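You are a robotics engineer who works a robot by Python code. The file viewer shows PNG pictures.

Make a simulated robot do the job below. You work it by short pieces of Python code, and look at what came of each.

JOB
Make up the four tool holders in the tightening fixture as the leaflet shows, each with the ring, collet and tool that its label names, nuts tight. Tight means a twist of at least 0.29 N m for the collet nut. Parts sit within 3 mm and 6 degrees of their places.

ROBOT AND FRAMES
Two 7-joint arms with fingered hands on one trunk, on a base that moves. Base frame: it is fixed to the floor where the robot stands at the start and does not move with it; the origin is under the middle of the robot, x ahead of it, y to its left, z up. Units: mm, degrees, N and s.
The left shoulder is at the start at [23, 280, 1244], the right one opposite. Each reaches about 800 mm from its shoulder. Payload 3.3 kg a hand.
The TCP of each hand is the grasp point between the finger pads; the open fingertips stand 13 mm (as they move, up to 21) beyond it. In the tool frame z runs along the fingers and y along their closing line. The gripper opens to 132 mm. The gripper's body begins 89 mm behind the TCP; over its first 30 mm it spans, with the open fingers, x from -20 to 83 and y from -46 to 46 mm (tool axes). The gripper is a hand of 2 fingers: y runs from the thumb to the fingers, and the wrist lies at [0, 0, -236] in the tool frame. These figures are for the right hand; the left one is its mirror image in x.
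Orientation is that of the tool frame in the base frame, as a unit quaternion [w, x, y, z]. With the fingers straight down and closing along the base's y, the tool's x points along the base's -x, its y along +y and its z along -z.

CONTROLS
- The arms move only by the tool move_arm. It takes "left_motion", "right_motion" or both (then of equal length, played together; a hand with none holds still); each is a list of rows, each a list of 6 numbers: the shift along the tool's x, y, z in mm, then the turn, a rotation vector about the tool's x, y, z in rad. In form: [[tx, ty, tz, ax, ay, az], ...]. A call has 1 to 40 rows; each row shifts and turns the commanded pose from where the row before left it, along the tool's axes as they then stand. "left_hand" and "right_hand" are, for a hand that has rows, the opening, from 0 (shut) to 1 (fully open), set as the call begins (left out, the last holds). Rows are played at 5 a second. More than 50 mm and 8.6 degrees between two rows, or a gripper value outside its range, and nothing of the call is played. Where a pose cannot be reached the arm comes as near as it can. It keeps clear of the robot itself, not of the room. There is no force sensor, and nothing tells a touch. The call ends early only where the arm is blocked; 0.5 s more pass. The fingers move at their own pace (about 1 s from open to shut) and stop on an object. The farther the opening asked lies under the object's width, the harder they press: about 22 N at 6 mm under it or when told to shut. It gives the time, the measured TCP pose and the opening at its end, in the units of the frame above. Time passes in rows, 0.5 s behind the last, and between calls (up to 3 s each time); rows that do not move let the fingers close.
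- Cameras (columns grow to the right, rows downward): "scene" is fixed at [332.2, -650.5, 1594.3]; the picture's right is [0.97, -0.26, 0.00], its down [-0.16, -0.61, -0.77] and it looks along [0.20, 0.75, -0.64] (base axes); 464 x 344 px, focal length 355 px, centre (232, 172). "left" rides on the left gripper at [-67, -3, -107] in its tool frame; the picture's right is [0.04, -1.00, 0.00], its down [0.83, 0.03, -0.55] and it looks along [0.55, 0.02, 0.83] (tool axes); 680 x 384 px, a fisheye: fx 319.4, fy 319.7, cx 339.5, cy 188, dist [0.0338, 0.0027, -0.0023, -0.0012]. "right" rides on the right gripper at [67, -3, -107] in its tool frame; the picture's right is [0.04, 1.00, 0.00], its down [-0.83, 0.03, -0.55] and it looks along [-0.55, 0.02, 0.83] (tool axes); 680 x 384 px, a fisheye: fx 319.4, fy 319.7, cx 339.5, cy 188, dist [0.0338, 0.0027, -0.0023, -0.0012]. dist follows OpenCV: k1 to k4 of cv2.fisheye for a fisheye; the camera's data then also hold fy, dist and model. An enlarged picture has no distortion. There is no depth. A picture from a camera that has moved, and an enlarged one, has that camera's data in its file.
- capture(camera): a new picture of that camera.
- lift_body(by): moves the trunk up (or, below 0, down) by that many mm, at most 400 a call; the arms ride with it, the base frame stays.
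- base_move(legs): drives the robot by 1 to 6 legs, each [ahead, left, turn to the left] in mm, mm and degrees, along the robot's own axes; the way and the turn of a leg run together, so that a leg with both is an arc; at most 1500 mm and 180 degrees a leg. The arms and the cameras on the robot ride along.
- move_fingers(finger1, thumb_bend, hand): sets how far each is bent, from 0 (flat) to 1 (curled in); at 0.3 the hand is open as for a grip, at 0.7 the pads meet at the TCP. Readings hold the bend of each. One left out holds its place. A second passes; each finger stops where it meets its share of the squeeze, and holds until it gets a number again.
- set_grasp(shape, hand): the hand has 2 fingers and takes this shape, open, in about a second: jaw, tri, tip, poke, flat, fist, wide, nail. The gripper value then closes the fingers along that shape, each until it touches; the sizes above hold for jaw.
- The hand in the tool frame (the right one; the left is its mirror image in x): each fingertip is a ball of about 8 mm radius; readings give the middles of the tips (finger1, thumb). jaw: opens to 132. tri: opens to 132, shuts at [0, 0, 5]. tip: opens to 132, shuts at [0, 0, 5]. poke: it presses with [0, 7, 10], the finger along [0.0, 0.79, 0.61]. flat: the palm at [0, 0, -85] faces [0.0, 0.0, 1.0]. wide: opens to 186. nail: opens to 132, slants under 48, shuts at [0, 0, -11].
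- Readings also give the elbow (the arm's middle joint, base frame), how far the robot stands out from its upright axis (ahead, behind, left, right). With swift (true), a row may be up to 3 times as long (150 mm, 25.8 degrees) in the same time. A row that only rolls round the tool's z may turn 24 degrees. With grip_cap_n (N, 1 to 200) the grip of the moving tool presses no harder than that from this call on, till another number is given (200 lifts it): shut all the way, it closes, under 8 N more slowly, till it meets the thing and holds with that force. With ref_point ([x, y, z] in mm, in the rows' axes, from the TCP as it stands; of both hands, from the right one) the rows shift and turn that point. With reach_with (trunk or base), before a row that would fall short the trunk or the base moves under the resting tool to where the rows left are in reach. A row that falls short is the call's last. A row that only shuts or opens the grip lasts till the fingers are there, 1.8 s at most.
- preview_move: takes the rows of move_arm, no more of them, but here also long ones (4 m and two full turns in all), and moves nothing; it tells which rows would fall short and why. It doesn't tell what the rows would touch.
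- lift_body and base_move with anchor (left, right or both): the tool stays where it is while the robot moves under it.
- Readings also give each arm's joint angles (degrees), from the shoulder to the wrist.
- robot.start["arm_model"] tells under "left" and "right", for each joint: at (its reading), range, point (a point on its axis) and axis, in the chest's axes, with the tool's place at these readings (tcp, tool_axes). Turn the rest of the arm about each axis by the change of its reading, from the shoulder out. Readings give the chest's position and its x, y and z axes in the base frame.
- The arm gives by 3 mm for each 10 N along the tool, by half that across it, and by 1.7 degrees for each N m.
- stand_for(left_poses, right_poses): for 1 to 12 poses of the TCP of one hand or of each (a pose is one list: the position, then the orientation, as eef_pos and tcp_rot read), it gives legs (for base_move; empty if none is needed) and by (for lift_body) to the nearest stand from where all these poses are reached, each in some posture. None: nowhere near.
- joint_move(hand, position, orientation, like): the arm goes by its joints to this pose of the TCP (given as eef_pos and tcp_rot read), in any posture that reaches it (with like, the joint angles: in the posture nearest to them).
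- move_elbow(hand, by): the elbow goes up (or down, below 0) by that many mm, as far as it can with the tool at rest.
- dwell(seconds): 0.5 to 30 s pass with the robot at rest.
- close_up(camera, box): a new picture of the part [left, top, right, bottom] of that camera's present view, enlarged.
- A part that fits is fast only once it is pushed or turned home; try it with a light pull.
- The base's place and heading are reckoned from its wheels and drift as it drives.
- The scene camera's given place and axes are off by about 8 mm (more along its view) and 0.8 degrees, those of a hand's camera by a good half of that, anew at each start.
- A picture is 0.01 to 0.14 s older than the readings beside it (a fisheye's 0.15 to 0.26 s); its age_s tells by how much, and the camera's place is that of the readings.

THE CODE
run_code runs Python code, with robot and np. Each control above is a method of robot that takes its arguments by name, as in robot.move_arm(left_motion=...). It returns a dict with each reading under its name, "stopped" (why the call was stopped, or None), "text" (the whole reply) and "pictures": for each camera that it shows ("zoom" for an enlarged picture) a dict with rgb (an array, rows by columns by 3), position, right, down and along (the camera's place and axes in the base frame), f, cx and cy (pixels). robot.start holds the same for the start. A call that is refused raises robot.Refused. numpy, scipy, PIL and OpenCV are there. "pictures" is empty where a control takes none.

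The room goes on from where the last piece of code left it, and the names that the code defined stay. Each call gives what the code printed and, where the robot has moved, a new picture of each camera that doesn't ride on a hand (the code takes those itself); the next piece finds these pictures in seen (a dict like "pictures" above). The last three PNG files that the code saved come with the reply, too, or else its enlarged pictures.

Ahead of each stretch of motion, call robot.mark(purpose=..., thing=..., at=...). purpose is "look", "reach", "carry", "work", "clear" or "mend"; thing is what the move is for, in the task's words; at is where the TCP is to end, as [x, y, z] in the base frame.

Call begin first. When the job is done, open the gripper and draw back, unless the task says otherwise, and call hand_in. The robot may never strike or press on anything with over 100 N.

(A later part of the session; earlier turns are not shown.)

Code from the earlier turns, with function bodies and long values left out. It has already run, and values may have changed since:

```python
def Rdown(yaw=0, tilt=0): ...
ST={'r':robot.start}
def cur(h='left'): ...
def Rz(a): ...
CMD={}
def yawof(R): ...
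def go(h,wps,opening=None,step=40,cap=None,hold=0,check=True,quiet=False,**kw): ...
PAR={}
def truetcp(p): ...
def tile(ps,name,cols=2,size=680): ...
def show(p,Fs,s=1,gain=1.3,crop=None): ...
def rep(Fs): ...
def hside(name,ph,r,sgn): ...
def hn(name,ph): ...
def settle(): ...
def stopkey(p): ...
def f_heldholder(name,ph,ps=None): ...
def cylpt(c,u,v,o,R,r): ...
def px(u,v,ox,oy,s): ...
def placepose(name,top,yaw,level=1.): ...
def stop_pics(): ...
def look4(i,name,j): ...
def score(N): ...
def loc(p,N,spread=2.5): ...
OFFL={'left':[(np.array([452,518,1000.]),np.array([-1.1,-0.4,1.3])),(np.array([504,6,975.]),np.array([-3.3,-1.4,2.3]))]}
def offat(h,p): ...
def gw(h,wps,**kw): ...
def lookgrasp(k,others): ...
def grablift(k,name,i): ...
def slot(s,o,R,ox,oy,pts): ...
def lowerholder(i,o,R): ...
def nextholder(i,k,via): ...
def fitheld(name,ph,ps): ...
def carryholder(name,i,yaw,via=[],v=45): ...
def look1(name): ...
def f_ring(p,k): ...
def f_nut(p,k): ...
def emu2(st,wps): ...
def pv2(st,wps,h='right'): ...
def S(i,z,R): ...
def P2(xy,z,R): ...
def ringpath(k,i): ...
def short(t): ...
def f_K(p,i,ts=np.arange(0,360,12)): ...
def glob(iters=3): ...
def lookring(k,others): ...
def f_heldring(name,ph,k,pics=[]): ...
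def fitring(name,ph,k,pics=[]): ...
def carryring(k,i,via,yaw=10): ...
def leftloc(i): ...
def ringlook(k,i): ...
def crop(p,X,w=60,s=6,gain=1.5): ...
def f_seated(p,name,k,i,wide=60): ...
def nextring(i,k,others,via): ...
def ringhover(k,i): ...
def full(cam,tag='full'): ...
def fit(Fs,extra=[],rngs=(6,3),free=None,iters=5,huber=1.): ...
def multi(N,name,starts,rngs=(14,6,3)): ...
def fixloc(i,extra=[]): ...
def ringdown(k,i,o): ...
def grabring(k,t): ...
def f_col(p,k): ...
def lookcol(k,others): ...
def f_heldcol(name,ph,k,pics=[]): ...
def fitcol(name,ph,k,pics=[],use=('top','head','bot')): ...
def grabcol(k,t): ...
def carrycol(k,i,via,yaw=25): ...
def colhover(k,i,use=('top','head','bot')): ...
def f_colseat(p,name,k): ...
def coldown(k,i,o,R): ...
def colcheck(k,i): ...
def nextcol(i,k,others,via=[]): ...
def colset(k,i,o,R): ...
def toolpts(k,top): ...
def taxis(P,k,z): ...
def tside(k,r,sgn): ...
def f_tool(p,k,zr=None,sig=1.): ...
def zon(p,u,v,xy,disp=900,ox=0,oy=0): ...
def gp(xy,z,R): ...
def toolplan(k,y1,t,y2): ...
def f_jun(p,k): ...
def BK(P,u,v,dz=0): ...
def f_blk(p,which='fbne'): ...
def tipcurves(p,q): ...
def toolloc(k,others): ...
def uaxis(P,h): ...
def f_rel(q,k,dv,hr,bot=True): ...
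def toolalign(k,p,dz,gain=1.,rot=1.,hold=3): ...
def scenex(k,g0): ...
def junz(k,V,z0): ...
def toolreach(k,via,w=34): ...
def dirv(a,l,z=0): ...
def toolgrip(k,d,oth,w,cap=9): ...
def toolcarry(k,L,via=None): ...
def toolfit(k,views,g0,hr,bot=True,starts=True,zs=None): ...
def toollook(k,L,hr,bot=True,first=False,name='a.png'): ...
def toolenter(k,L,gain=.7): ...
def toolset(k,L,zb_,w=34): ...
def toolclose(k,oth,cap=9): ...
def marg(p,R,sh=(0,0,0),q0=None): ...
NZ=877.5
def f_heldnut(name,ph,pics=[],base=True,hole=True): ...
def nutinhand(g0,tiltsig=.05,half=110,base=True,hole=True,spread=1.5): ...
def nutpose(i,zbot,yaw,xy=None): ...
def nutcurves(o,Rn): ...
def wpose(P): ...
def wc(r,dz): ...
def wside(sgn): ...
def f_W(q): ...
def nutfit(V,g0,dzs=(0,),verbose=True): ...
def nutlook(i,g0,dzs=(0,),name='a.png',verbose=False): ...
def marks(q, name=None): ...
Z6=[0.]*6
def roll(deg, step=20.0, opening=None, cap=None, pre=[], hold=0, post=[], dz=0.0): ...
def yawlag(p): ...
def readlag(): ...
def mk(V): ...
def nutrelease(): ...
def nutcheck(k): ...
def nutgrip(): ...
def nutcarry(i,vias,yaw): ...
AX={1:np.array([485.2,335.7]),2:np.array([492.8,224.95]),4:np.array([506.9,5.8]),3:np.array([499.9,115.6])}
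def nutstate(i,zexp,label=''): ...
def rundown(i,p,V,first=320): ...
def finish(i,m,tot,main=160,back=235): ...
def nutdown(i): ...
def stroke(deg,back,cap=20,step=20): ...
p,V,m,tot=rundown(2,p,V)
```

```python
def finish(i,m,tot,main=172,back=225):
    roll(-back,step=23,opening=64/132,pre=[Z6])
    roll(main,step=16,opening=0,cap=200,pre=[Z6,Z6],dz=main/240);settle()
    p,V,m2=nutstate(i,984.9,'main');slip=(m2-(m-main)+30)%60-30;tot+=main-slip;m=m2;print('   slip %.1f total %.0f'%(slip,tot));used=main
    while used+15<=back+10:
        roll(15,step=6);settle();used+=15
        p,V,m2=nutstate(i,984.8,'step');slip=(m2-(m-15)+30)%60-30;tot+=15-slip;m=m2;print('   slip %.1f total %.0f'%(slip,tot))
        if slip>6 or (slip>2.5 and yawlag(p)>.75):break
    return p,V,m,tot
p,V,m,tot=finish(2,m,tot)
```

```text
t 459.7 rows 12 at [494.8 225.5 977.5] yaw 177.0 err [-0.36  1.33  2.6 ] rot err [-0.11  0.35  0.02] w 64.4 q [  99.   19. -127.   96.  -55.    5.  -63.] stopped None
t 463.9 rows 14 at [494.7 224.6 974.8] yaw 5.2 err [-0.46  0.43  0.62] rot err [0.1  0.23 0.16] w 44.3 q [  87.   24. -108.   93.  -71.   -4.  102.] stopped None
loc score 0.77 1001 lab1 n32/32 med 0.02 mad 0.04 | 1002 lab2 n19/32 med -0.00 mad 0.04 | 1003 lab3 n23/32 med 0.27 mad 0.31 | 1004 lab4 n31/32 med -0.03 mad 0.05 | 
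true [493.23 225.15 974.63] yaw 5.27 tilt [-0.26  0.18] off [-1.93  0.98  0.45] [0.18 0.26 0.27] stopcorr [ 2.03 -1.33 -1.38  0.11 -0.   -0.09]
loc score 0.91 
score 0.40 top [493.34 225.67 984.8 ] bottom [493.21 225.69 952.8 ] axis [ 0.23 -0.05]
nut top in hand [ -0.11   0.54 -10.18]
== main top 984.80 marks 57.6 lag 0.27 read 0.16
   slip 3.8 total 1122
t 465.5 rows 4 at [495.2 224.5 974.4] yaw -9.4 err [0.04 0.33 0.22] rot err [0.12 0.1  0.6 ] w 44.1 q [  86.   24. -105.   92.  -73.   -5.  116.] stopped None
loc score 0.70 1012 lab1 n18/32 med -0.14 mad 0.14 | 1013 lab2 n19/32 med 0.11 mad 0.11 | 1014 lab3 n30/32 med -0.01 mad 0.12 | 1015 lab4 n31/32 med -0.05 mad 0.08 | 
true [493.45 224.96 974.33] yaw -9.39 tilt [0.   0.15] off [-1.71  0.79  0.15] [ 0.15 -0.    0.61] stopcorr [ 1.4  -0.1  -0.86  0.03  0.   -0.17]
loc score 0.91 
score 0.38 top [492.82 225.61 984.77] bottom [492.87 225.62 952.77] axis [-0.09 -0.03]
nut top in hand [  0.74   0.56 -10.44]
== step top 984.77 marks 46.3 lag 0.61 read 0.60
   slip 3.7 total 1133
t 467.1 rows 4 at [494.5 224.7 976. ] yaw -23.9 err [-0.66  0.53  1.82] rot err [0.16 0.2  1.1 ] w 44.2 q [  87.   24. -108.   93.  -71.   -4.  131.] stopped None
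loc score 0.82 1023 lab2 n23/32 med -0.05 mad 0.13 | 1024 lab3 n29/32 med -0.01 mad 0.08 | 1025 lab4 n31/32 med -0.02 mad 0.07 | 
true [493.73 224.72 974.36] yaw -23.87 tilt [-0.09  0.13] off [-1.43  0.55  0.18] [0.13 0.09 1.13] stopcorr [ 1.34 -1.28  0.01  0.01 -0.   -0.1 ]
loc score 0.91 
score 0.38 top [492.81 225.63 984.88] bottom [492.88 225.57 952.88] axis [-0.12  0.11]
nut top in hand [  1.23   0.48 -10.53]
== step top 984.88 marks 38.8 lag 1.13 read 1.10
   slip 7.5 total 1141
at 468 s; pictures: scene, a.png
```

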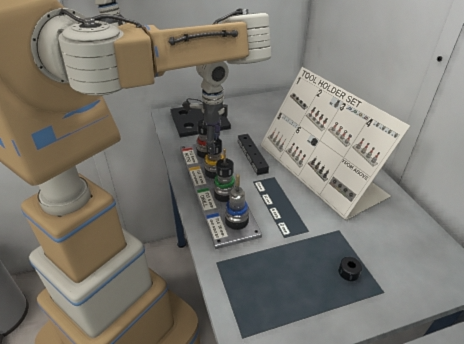

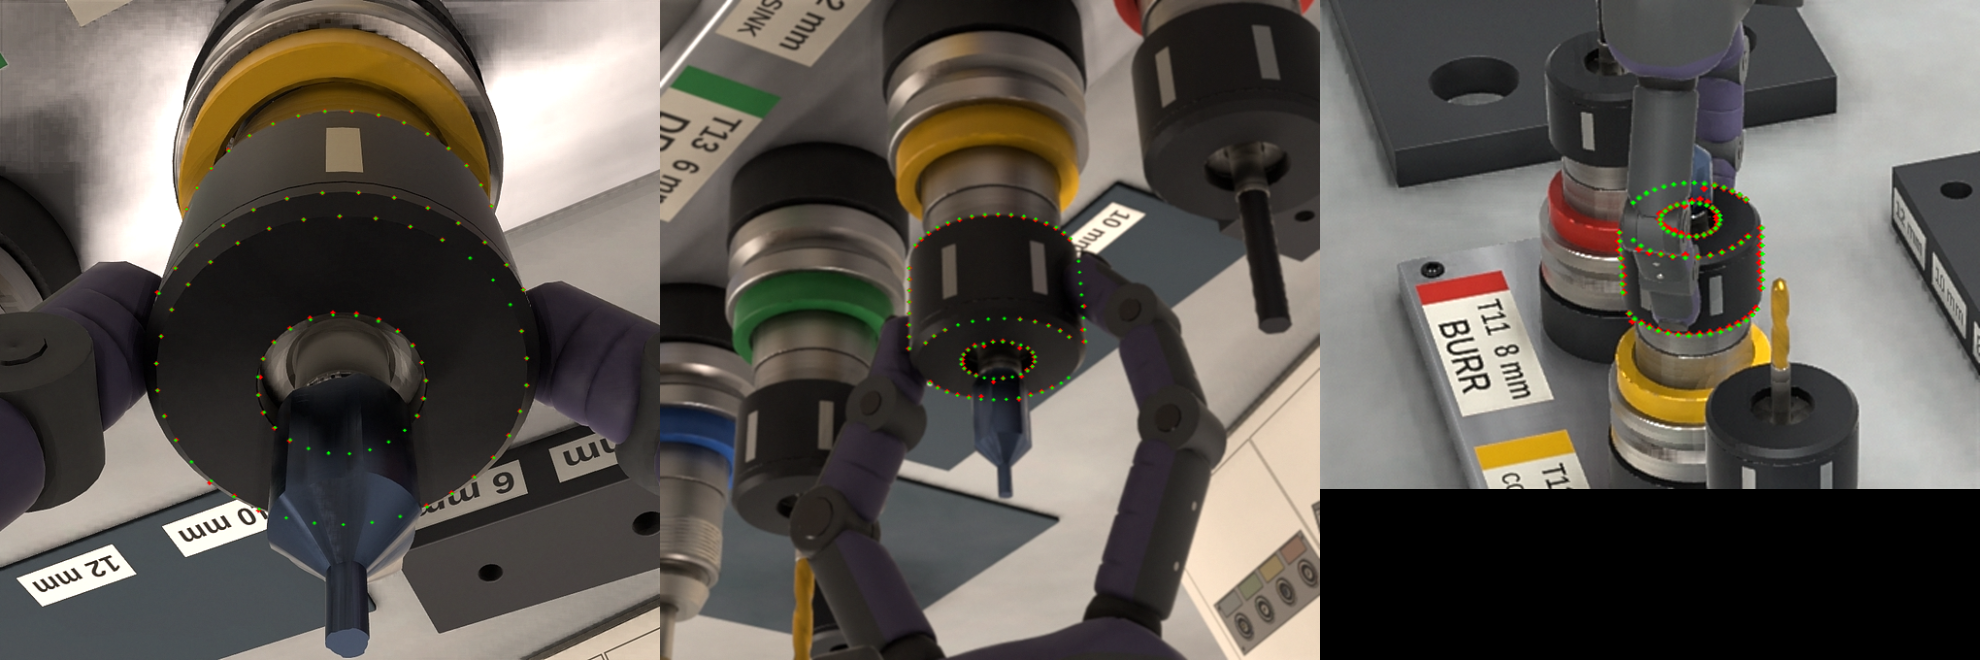

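```python
nutrelease();settle()
p,V,m=nutstate(2,984.8,'released');tile([show(q,[],gain=1.4) for q in V],'b.png',3,660)
o,Rn=wpose(PAR)
if abs(o[2]-984.8)<.6 and np.abs(np.degrees(Rn[:2,2])).max()<1.5:
    OFFL['right'].append((CMD['right'][0].copy(),np.array([-2,0.7,.6])))
    c0,Rc=CMD['right'];y0=yawof(Rc);q=AX[2]
    robot.mark(purpose='reach',thing='collet nut',at=[*map(float,PAR['N4']),NZ])
    gw('right',[(np.r_[q,1046],Rdown(y0+34),22),(np.array([585,140,1064.]),Rdown(y0+75)),(np.array([670,-50,1035.]),Rdown(y0+125)),(np.r_[PAR['N4'],966],Rdown(155))],hold=0)
    ST['r']=robot.lift_body(by=-50);print(ST['r']['stopped'],cur('right')[0],CMD['right'][0],ST['r']['chest position'],np.round(ST['r']['right_joint angles']))
    CMD['right']=(CMD['right'][0]+[0,0,-50],CMD['right'][1])
    if 'left' in CMD:CMD['left']=(CMD['left'][0]+[0,0,-50],CMD['left'][1])
    if np.linalg.norm(cur('right')[0]-CMD['right'][0])<5:
        gw('right',[(np.r_[PAR['N4'],NZ],Rdown(160),18)],hold=1);settle()
        p,a,G=nutcheck(4);tile([p,show(a,G,gain=1.6)],'a.png',2,700)
```

```text
t 468.7 rows 1 at [494.2 224.9 975.8] yaw -25.0 err [-0.96  0.73  1.62] rot err [0.05 0.22 0.04] w 67.6 q [  87.   24. -108.   92.  -71.   -4.  132.] stopped None
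loc score 0.84 1033 lab2 n23/32 med -0.02 mad 0.10 | 1034 lab3 n30/32 med -0.03 mad 0.07 | 1035 lab4 n31/32 med -0.03 mad 0.06 | 
true [493.47 224.94 974.22] yaw -24.86 tilt [-0.1   0.09] off [-1.69  0.77  0.04] [0.09 0.1  0.14] stopcorr [-0.37 -1.42  0.07 -0.02  0.   -0.07]
loc score 0.92 
score 0.38 top [492.88 225.57 984.94] bottom [492.91 225.54 952.94] axis [-0.05  0.04]
nut top in hand [  0.82   0.33 -10.72]
== released top 984.94 marks 39.7 lag 0.14 read 0.04
t 475.4 rows 25 at [ 731.6 -212.3  963.9] yaw 154.7 err [-0.62  0.64 -0.22] rot err [ 0.25  0.06 -0.29] w 67.7 q [  85.   62. -133.   35.  -55.   36. -131.] stopped None
None [ 731.  -212.9  914.2] [ 732.22 -212.94  964.12] [69.3, 148.2, 1321.2] [  84.   62. -134.   35.  -54.   36. -130.]
t 477.9 rows 5 at [ 731.4 -213.5  874.6] yaw 159.7 err [-0.67 -0.53 -1.13] rot err [-0.09  0.13 -0.28] w 67.7 q [  74.   57. -134.   27.  -45.   42. -130.] stopped None
1043 top n36/36 med -0.08 mad 0.27 | 1043 cham n13/14 med -0.05 mad 0.17 | 1043 hole n24/24 med 0.76 mad 0.76 | 1043 base n12/12 med 0.03 mad 0.21 | 
score 0.64 nut in hand [  1.73   0.22 -10.36] tilt [ 2.27 -1.57]
at 478 s; pictures: scene, b.png, a.png
```

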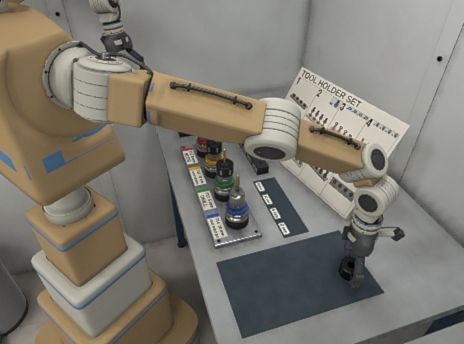

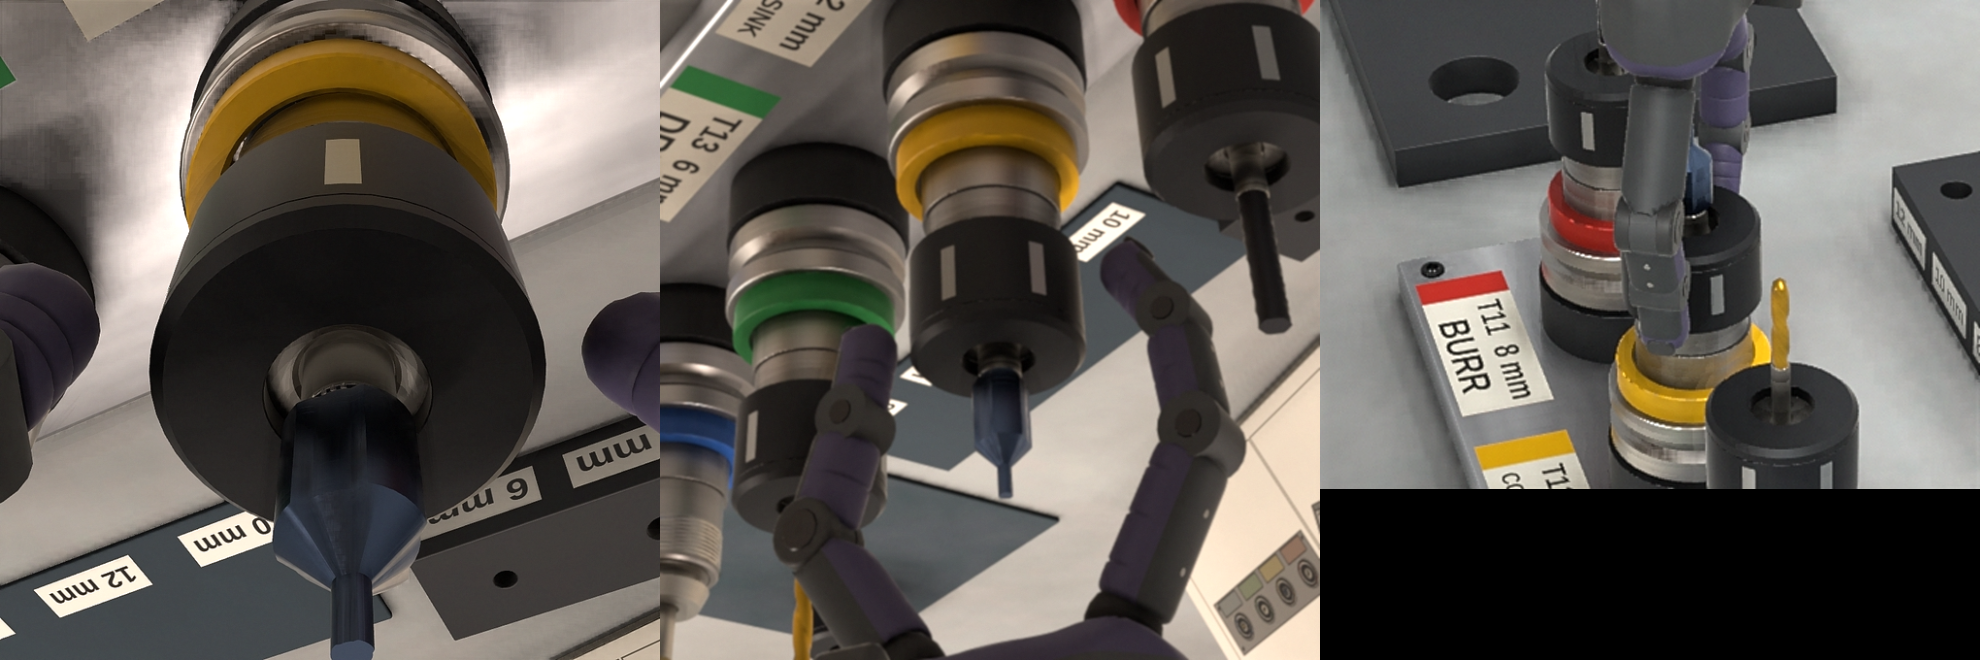

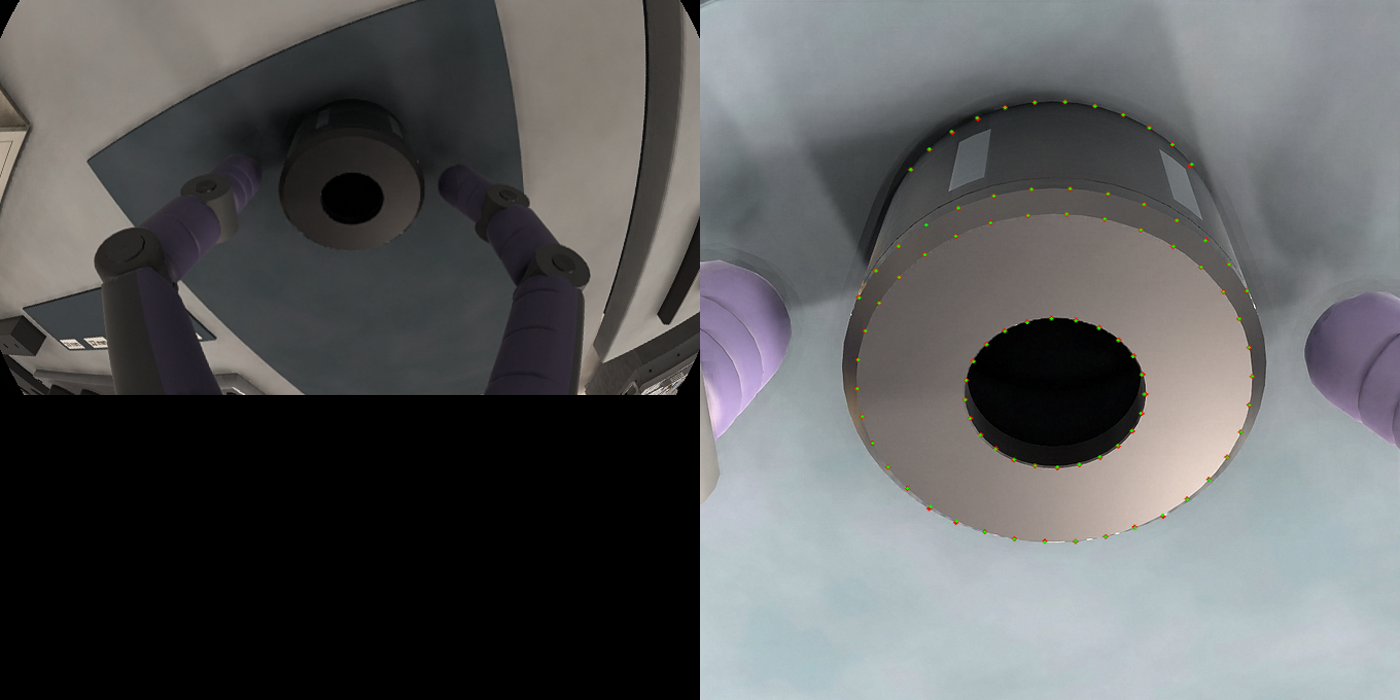

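```python
OFFL['right']=[(q_,o_*[1,1,0]+[0,0,.3]) for q_,o_ in OFFL['right']]
a,G=nutgrip()
if np.abs(PAR['gn'][:2]).max()<1.6:
    p,V=nutcarry(4,[(680,-160,985,182),(590,-62,1060,218)],252)
```

```text
t 479.6 rows 4 at [ 733.  -211.8  874.8] yaw 159.7 err [-0.76  1.59 -0.93] rot err [-0.09  0.13 -0.28] w 45.0 q [  73.   56. -135.   26.  -44.   44. -129.] stopped None
1045 top n35/36 med -0.13 mad 0.24 | 1045 cham n13/14 med -0.01 mad 0.22 | 1045 hole n24/24 med 0.79 mad 0.79 | 1045 base n11/12 med -0.13 mad 0.22 | 
score 0.61 nut in hand [ -0.21   0.26 -11.11] tilt [9.03 1.47]
t 484.9 rows 20 at [ 507.5    7.3 1005.2] yaw -108.3 err [-0.88  1.76 -0.39] rot err [ 0.21  0.29 -0.3 ] w 43.5 q [ 122.   66. -133.  133.  -71.   -0. -151.] stopped None
loc score 0.51 1047 lab3 n15/32 med 0.05 mad 0.06 | 1048 lab4 n22/32 med -0.02 mad 0.12 | 
true [ 506.58    6.46 1005.76] yaw -108.23 tilt [-0.22  0.11] off [-1.79  0.93  0.17] [ 0.11  0.22 -0.23] stopcorr [-0.69 -0.11  0.95 -0.04  0.   -0.11]
loc score 0.51 1050 lab3 n15/32 med 0.05 mad 0.06 | 1051 lab4 n22/32 med -0.03 mad 0.13 | 
true [ 506.57    6.46 1005.73] yaw -108.23 tilt [-0.22  0.11] off [-1.8   0.93  0.15] [ 0.11  0.22 -0.23] stopcorr [-0.69 -0.11  0.93 -0.04  0.   -0.11]
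loc score 0.89 
score 0.48 top [ 507.11    6.26 1016.49] bottom [506.8    6.51 984.49] axis [ 0.56 -0.45]
nut top in hand [ -0.02   0.53 -10.76]
at 485 s; pictures: scene, a.png
```

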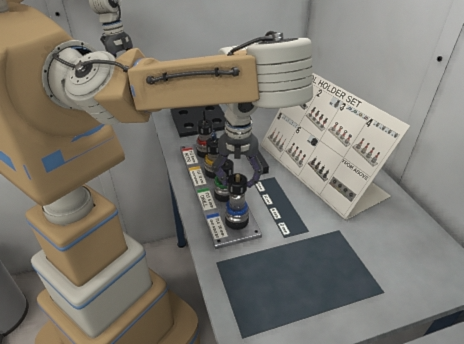

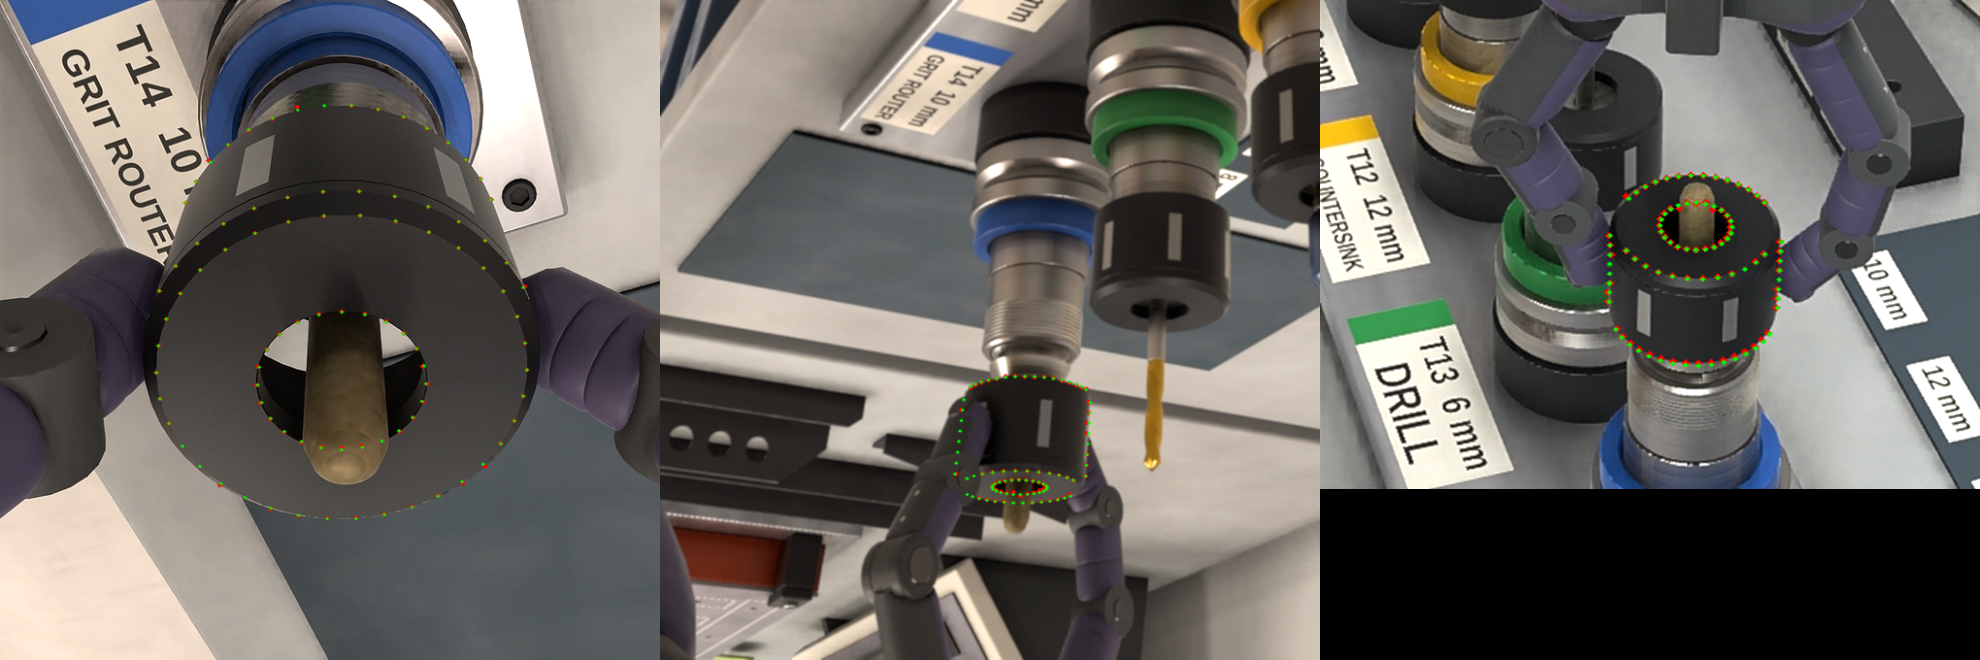

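```python
p,V=nutdown(4)
if abs(PAR['W'][2]-989.6)<.35:
    p,V,m,tot=rundown(4,p,V,first=316)
```

```text
[ 0.08 -0.6   0.  ] -28.028530989515048
t 487.2 rows 8 at [507.5   5.6 978.1] yaw -108.3 err [-0.96  0.67  0.54] rot err [ 0.12  0.23 -0.3 ] w 43.5 q [ 113.   66. -131.  131.  -69.   -6. -154.] stopped None
loc score 0.55 1059 lab4 n19/32 med 0.04 mad 0.13 | 
true [506.47   5.6  978.62] yaw -108.13 tilt [-0.09  0.13] off [-1.99  0.66  1.06] [ 0.13  0.09 -0.13] stopcorr [-0.06 -0.36 -0.55 -0.02 -0.   -0.05]
loc score 0.91 
score 0.41 top [507.13   5.52 989.52] bottom [507.07   5.51 957.52] axis [0.12 0.03]
nut top in hand [  0.15   0.63 -10.9 ]
marks 40.4 lag -0.13
t 491.5 rows 17 at [506.2   5.3 977. ] yaw -64.3 err [-2.26  0.37  1.06] rot err [ 0.02  0.26 -0.27] w 43.7 q [ 107.   68. -121.  131.  -74.   -6.  162.] stopped None
loc score 0.83 1067 lab4 n28/32 med 0.04 mad 0.15 | 
true [506.68   5.5  977.03] yaw -63.99 tilt [-0.15 -0.06] off [-1.78  0.57  1.08] [-0.06  0.15  0.01] stopcorr [-0.36 -0.76 -0.04 -0.01 -0.   -0.08]
loc score 0.86 
score 0.45 top [507.32   5.68 988.15] bottom [507.25   5.61 956.15] axis [0.12 0.12]
nut top in hand [ -0.11   0.62 -11.13]
== stroke 1 top 988.15 marks 25.6 lag 0.01 read -0.17
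   slip 1.2 sank 1.37 total 315
t 496.4 rows 16 at [507.8   6.3 975.7] yaw -104.0 err [-0.66  1.37 -0.24] rot err [-0.12  0.34  0.03] w 64.1 q [ 113.   66. -130.  131.  -70.   -5. -158.] stopped None
t 501.4 rows 19 at [508.3   6.  974.2] yaw -64.0 err [-0.16  1.07 -0.41] rot err [-0.17  0.38 -0.01] w 44.4 q [ 106.   68. -122.  130.  -73.   -6.  162.] stopped None
loc score 0.81 1075 lab4 n27/32 med 0.02 mad 0.11 | 
true [506.89   4.98 974.04] yaw -63.78 tilt [-0.26 -0.21] off [-1.57  0.05 -0.56] [-0.21  0.26  0.22] stopcorr [ 0.64  0.18  0.29 -0.01 -0.01 -0.08]
loc score 0.89 
score 0.44 top [507.4    5.47 986.93] bottom [507.28   5.54 954.93] axis [ 0.22 -0.13]
nut top in hand [  0.19   0.6  -12.89]
== stroke 2 top 986.93 marks 7.8 lag 0.22 read 0.09
   slip 2.3 sank 1.22 total 633
t 506.2 rows 16 at [508.7   5.9 974.4] yaw -104.1 err [ 0.24  0.97 -0.21] rot err [ 0.02  0.16 -0.06] w 63.7 q [ 111.   66. -129.  130.  -69.   -6. -158.] stopped None
t 511.2 rows 19 at [508.8   4.3 972.1] yaw -64.0 err [ 0.34 -0.63 -1.18] rot err [-0.13  0.22 -0.01] w 44.7 q [ 104.   68. -120.  130.  -73.   -7.  162.] stopped None
loc score 0.84 1083 lab4 n28/32 med 0.02 mad 0.10 | 
true [506.72   4.87 972.96] yaw -63.75 tilt [ 0.01 -0.13] off [-1.74 -0.07 -0.31] [-0.13 -0.01  0.25] stopcorr [ 0.76 -0.8  -0.25 -0.01 -0.01 -0.07]
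loc score 0.84 
score 0.45 top [507.02   5.68 985.72] bottom [507.02   5.61 953.72] axis [-0.01  0.12]
nut top in hand [  0.57   0.62 -12.76]
== stroke 3 top 985.72 marks 47.4 lag 0.25 read 0.24
   slip -0.4 sank 1.21 total 953
at 512 s; pictures: scene, a.png
```

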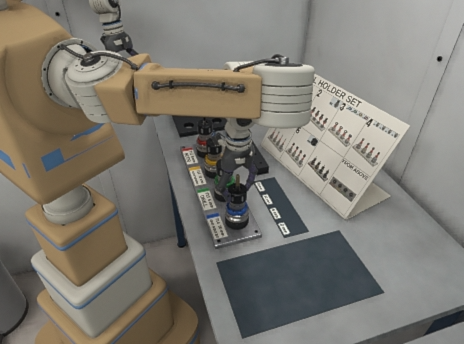

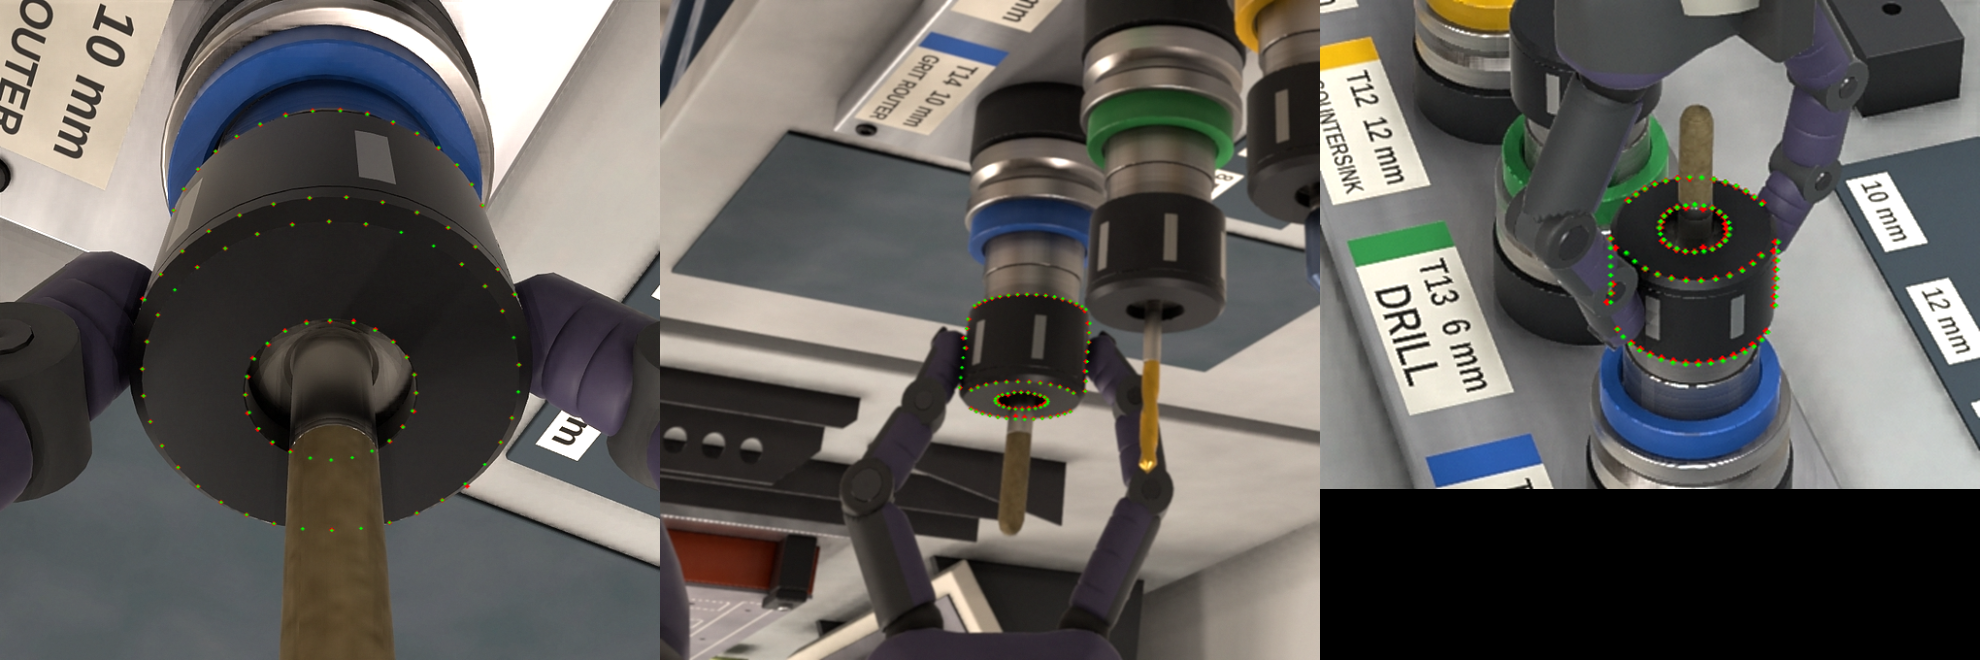

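```python
p,V,m,tot=finish(4,m,tot)
```

```text
t 515.2 rows 12 at [508.    5.3 974.3] yaw 161.4 err [-0.46  0.37  1.02] rot err [0.08 0.45 0.36] w 63.8 q [ 110.   67. -127.  130.  -71.   -6.  -64.] stopped None
t 519.2 rows 14 at [508.6   4.4 972.5] yaw -11.0 err [ 0.14 -0.53 -0.06] rot err [-0.34  0.03 -0.02] w 44.5 q [ 107.   67. -124.  130.  -72.   -6.  109.] stopped None
loc score 0.63 1091 lab2 n32/32 med 0.02 mad 0.13 | 1092 lab3 n17/32 med 0.17 mad 0.19 | 1093 lab4 n18/32 med 0.10 mad 0.26 | 
true [507.92   4.9  971.93] yaw -10.84 tilt [ 0.01 -0.18] off [-0.54 -0.03 -0.62] [-0.18 -0.01  0.16] stopcorr [ 0.63 -0.2   0.55  0.12  0.01 -0.2 ]
loc score 0.88 
score 0.44 top [506.84   5.75 984.91] bottom [506.94   5.73 952.91] axis [-0.17  0.03]
nut top in hand [  1.21   0.59 -12.98]
== main top 984.91 marks 57.5 lag 0.16 read -0.02
   slip 2.1 total 1123
t 520.9 rows 4 at [509.    5.  973.4] yaw -25.7 err [0.54 0.07 0.84] rot err [0.08 0.33 0.35] w 44.4 q [ 106.   68. -123.  130.  -72.   -6.  123.] stopped None
loc score 0.64 1101 lab4 n23/32 med -0.02 mad 0.12 | 
true [506.88   4.85 971.95] yaw -25.49 tilt [-0.17  0.11] off [-1.58 -0.08 -0.6 ] [0.11 0.17 0.51] stopcorr [-0.37 -0.51 -0.22  0.01 -0.   -0.12]
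loc score 0.94 
score 0.42 top [507.04   5.57 984.95] bottom [507.07   5.55 952.95] axis [-0.07  0.02]
nut top in hand [  0.22   0.72 -12.99]
== step top 984.95 marks 48.1 lag 0.51 read 0.35
   slip 5.6 total 1132
t 522.6 rows 4 at [508.8   5.2 973.3] yaw -40.3 err [0.34 0.27 0.74] rot err [0.01 0.36 0.65] w 44.3 q [ 108.   67. -124.  130.  -72.   -6.  138.] stopped None
loc score 0.69 1109 lab4 n23/32 med -0.05 mad 0.11 | 
true [506.74   5.08 971.86] yaw -40.27 tilt [-0.23 -0.04] off [-1.72  0.15 -0.7 ] [-0.04  0.23  0.73] stopcorr [-0.42 -0.76  0.04  0.    0.   -0.08]
loc score 0.92 
score 0.43 top [507.28   5.54 984.79] bottom [507.24   5.51 952.79] axis [0.08 0.05]
nut top in hand [ -0.09   0.66 -12.93]
== step top 984.79 marks 42.3 lag 0.73 read 0.65
   slip 9.1 total 1138
at 523 s; pictures: scene, a.png
```

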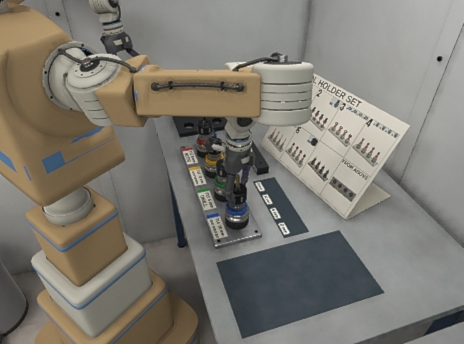

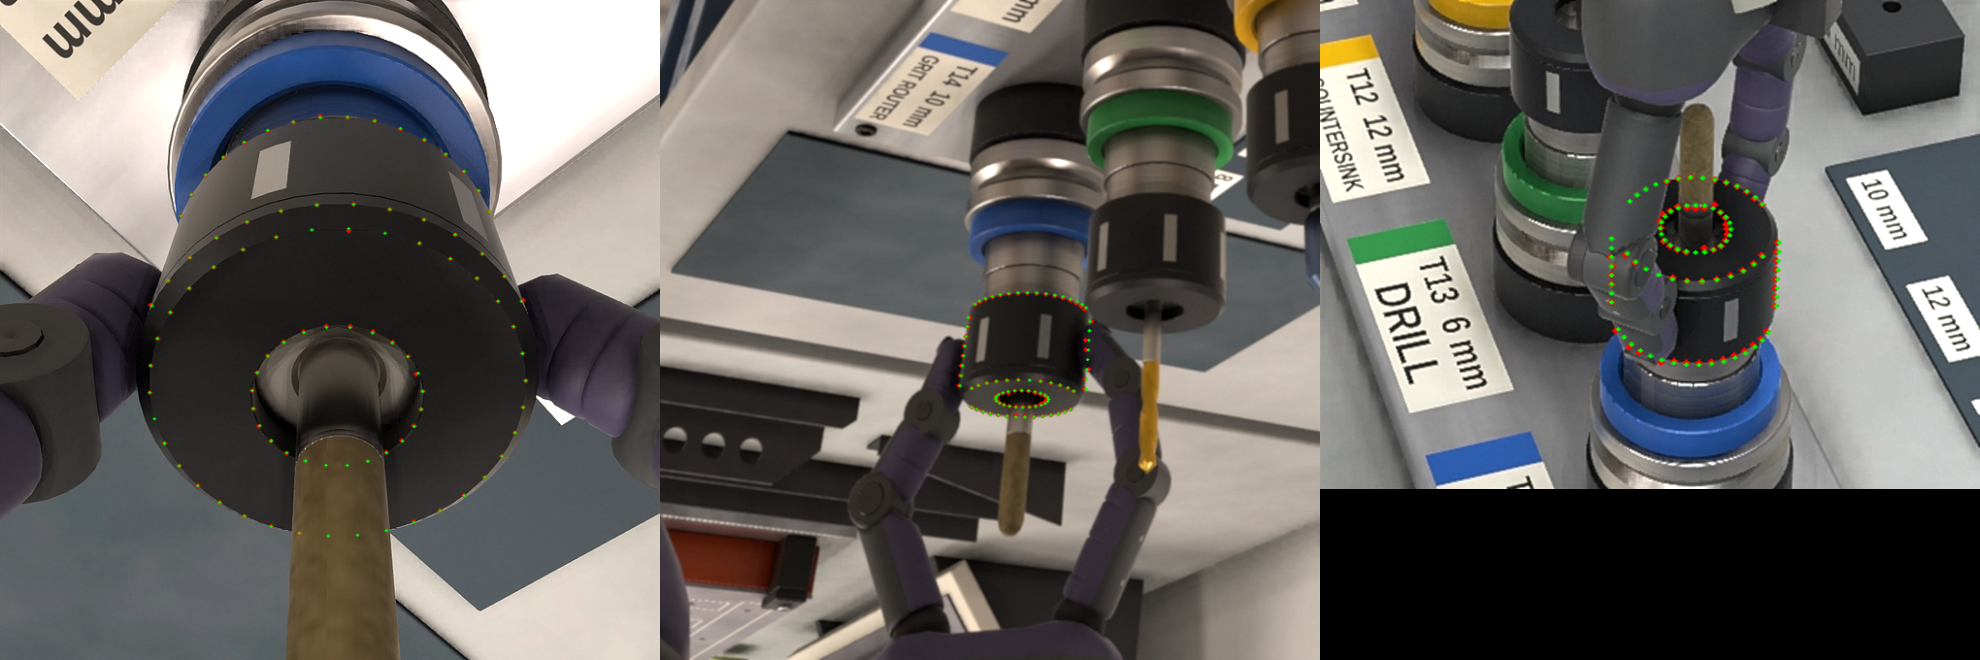

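```python
roll(14,step=7);settle()
p,V,m2=nutstate(4,984.8,'step');slip=(m2-(m-14)+30)%60-30;tot+=14-slip;m=m2;print('   slip %.1f total %.0f'%(slip,tot));lagL=(yawlag(p),readlag())
```

```text
t 524.0 rows 3 at [507.    6.2 972.9] yaw -54.4 err [-1.46  1.27  0.34] rot err [0.   0.26 0.59] w 44.2 q [ 107.   67. -123.  130.  -72.   -6.  152.] stopped None
loc score 0.73 1117 lab4 n24/32 med 0.01 mad 0.07 | 
true [505.8    6.92 971.57] yaw -54.52 tilt [-0.15 -0.04] off [-2.66  1.99 -0.98] [-0.03  0.15  0.48] stopcorr [-0.79 -0.17  1.15 -0.01  0.   -0.02]
loc score 0.91 
score 0.36 top [507.91   4.89 984.92] bottom [507.86   5.21 952.93] axis [ 0.1  -0.58]
nut top in hand [ -2.87   0.5  -13.35]
== step top 984.92 marks 36.8 lag 0.48 read 0.38
   slip 8.5 total 1144
at 524 s; pictures: scene, a.png
```

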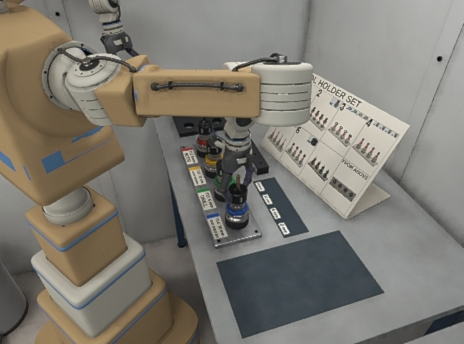

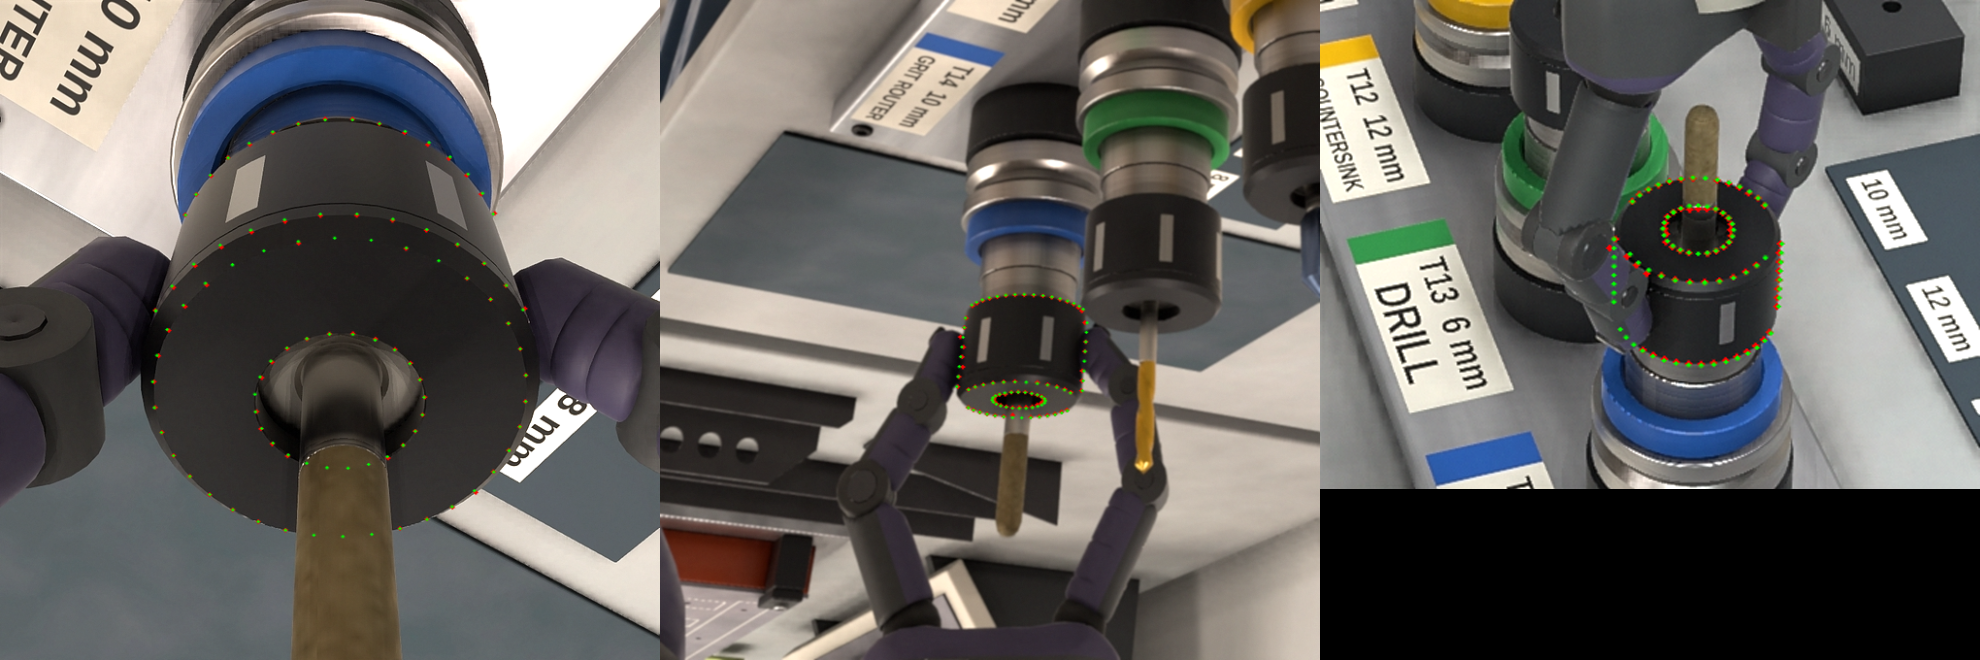

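```python
nutrelease();settle()
p,V,m2=nutstate(4,984.8,'released');print('loaded',lagL,'marks back by',(m2-m+30)%60-30)
```

```text
t 525.7 rows 1 at [507.3   5.9 971.8] yaw -55.0 err [-1.16  0.97 -0.76] rot err [-0.05  0.15 -0.03] w 68.3 q [ 107.   68. -123.  130.  -72.   -6.  153.] stopped None
loc score 0.70 1125 lab4 n23/32 med 0.02 mad 0.10 | 
true [506.47   5.25 971.73] yaw -54.91 tilt [-0.05 -0.05] off [-1.99  0.32 -0.83] [-0.05  0.05  0.09] stopcorr [ 0.83 -1.97  0.04 -0.01 -0.   -0.06]
loc score 0.91 
score 0.45 top [507.33   5.21 985.02] bottom [507.25   5.28 953.02] axis [ 0.15 -0.12]
nut top in hand [ -0.54   0.67 -13.29]
== released top 985.02 marks 37.3 lag 0.09 read -0.03
loaded (np.float64(0.4842191901840556), np.float64(0.3844396037028288)) marks back by 0.5833502603904748
at 526 s; pictures: scene, a.png
```

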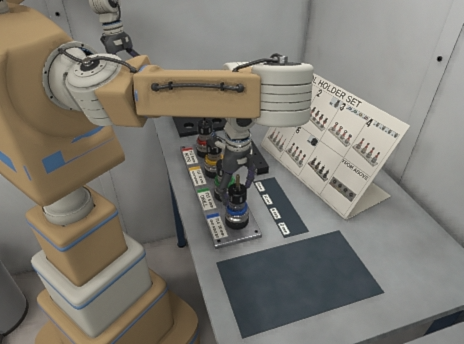

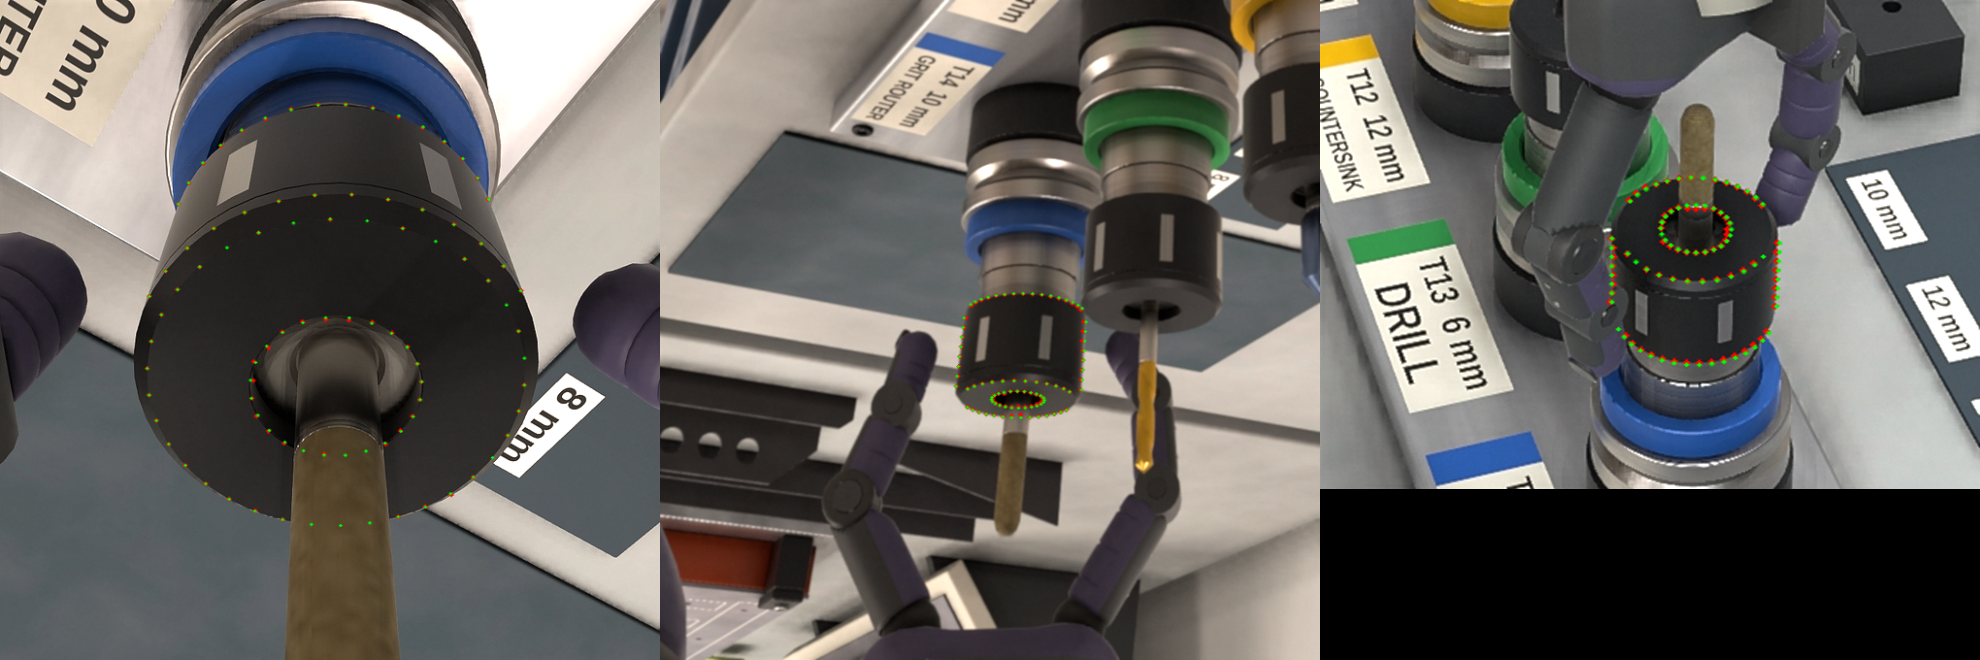

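```python
m=m2;robot.mark(purpose='work',thing='collet nut',at=[507.,5.5,975.])
c0,Rc=CMD['right'];t,R=truetcp(p);d=np.r_[(PAR['W'][:2]-t[:2])*.7,3.]
go('right',[(c0+d,Rz(22)@Rc)],hold=0)
roll(13,step=6,opening=0,cap=200,pre=[Z6,Z6,Z6]);settle()
p,V,m2=nutstate(4,984.8,'twisted');lagL=(yawlag(p),readlag());print('turned',-((m2-m+30)%60-30))
```

```text
t 527.3 rows 4 at [508.5   6.3 975.7] yaw -33.1 err [-0.56  1.4   0.14] rot err [-0.15  0.28 -0.13] w 68.0 q [ 107.   68. -122.  130.  -74.   -5.  131.] stopped None
t 530.1 rows 7 at [508.2   5.8 975.3] yaw -45.4 err [-0.86  0.9  -0.26] rot err [-0.02  0.26  0.61] w 44.0 q [ 105.   68. -121.  130.  -73.   -7.  143.] stopped None
loc score 0.67 1133 lab4 n23/32 med 0.04 mad 0.11 | 
true [507.04   4.87 974.94] yaw -45.25 tilt [-0.21 -0.02] off [-2.02 -0.03 -0.62] [-0.02  0.21  0.75] stopcorr [-0.42 -1.02 -0.39 -0.   -0.   -0.09]
loc score 0.93 
score 0.42 top [507.34   5.37 984.85] bottom [507.29   5.37 952.85] axis [0.09 0.01]
nut top in hand [ 0.17  0.54 -9.91]
== twisted top 984.85 marks 36.7 lag 0.75 read 0.61
turned 0.6166875219447974
at 531 s; pictures: scene, a.png
```

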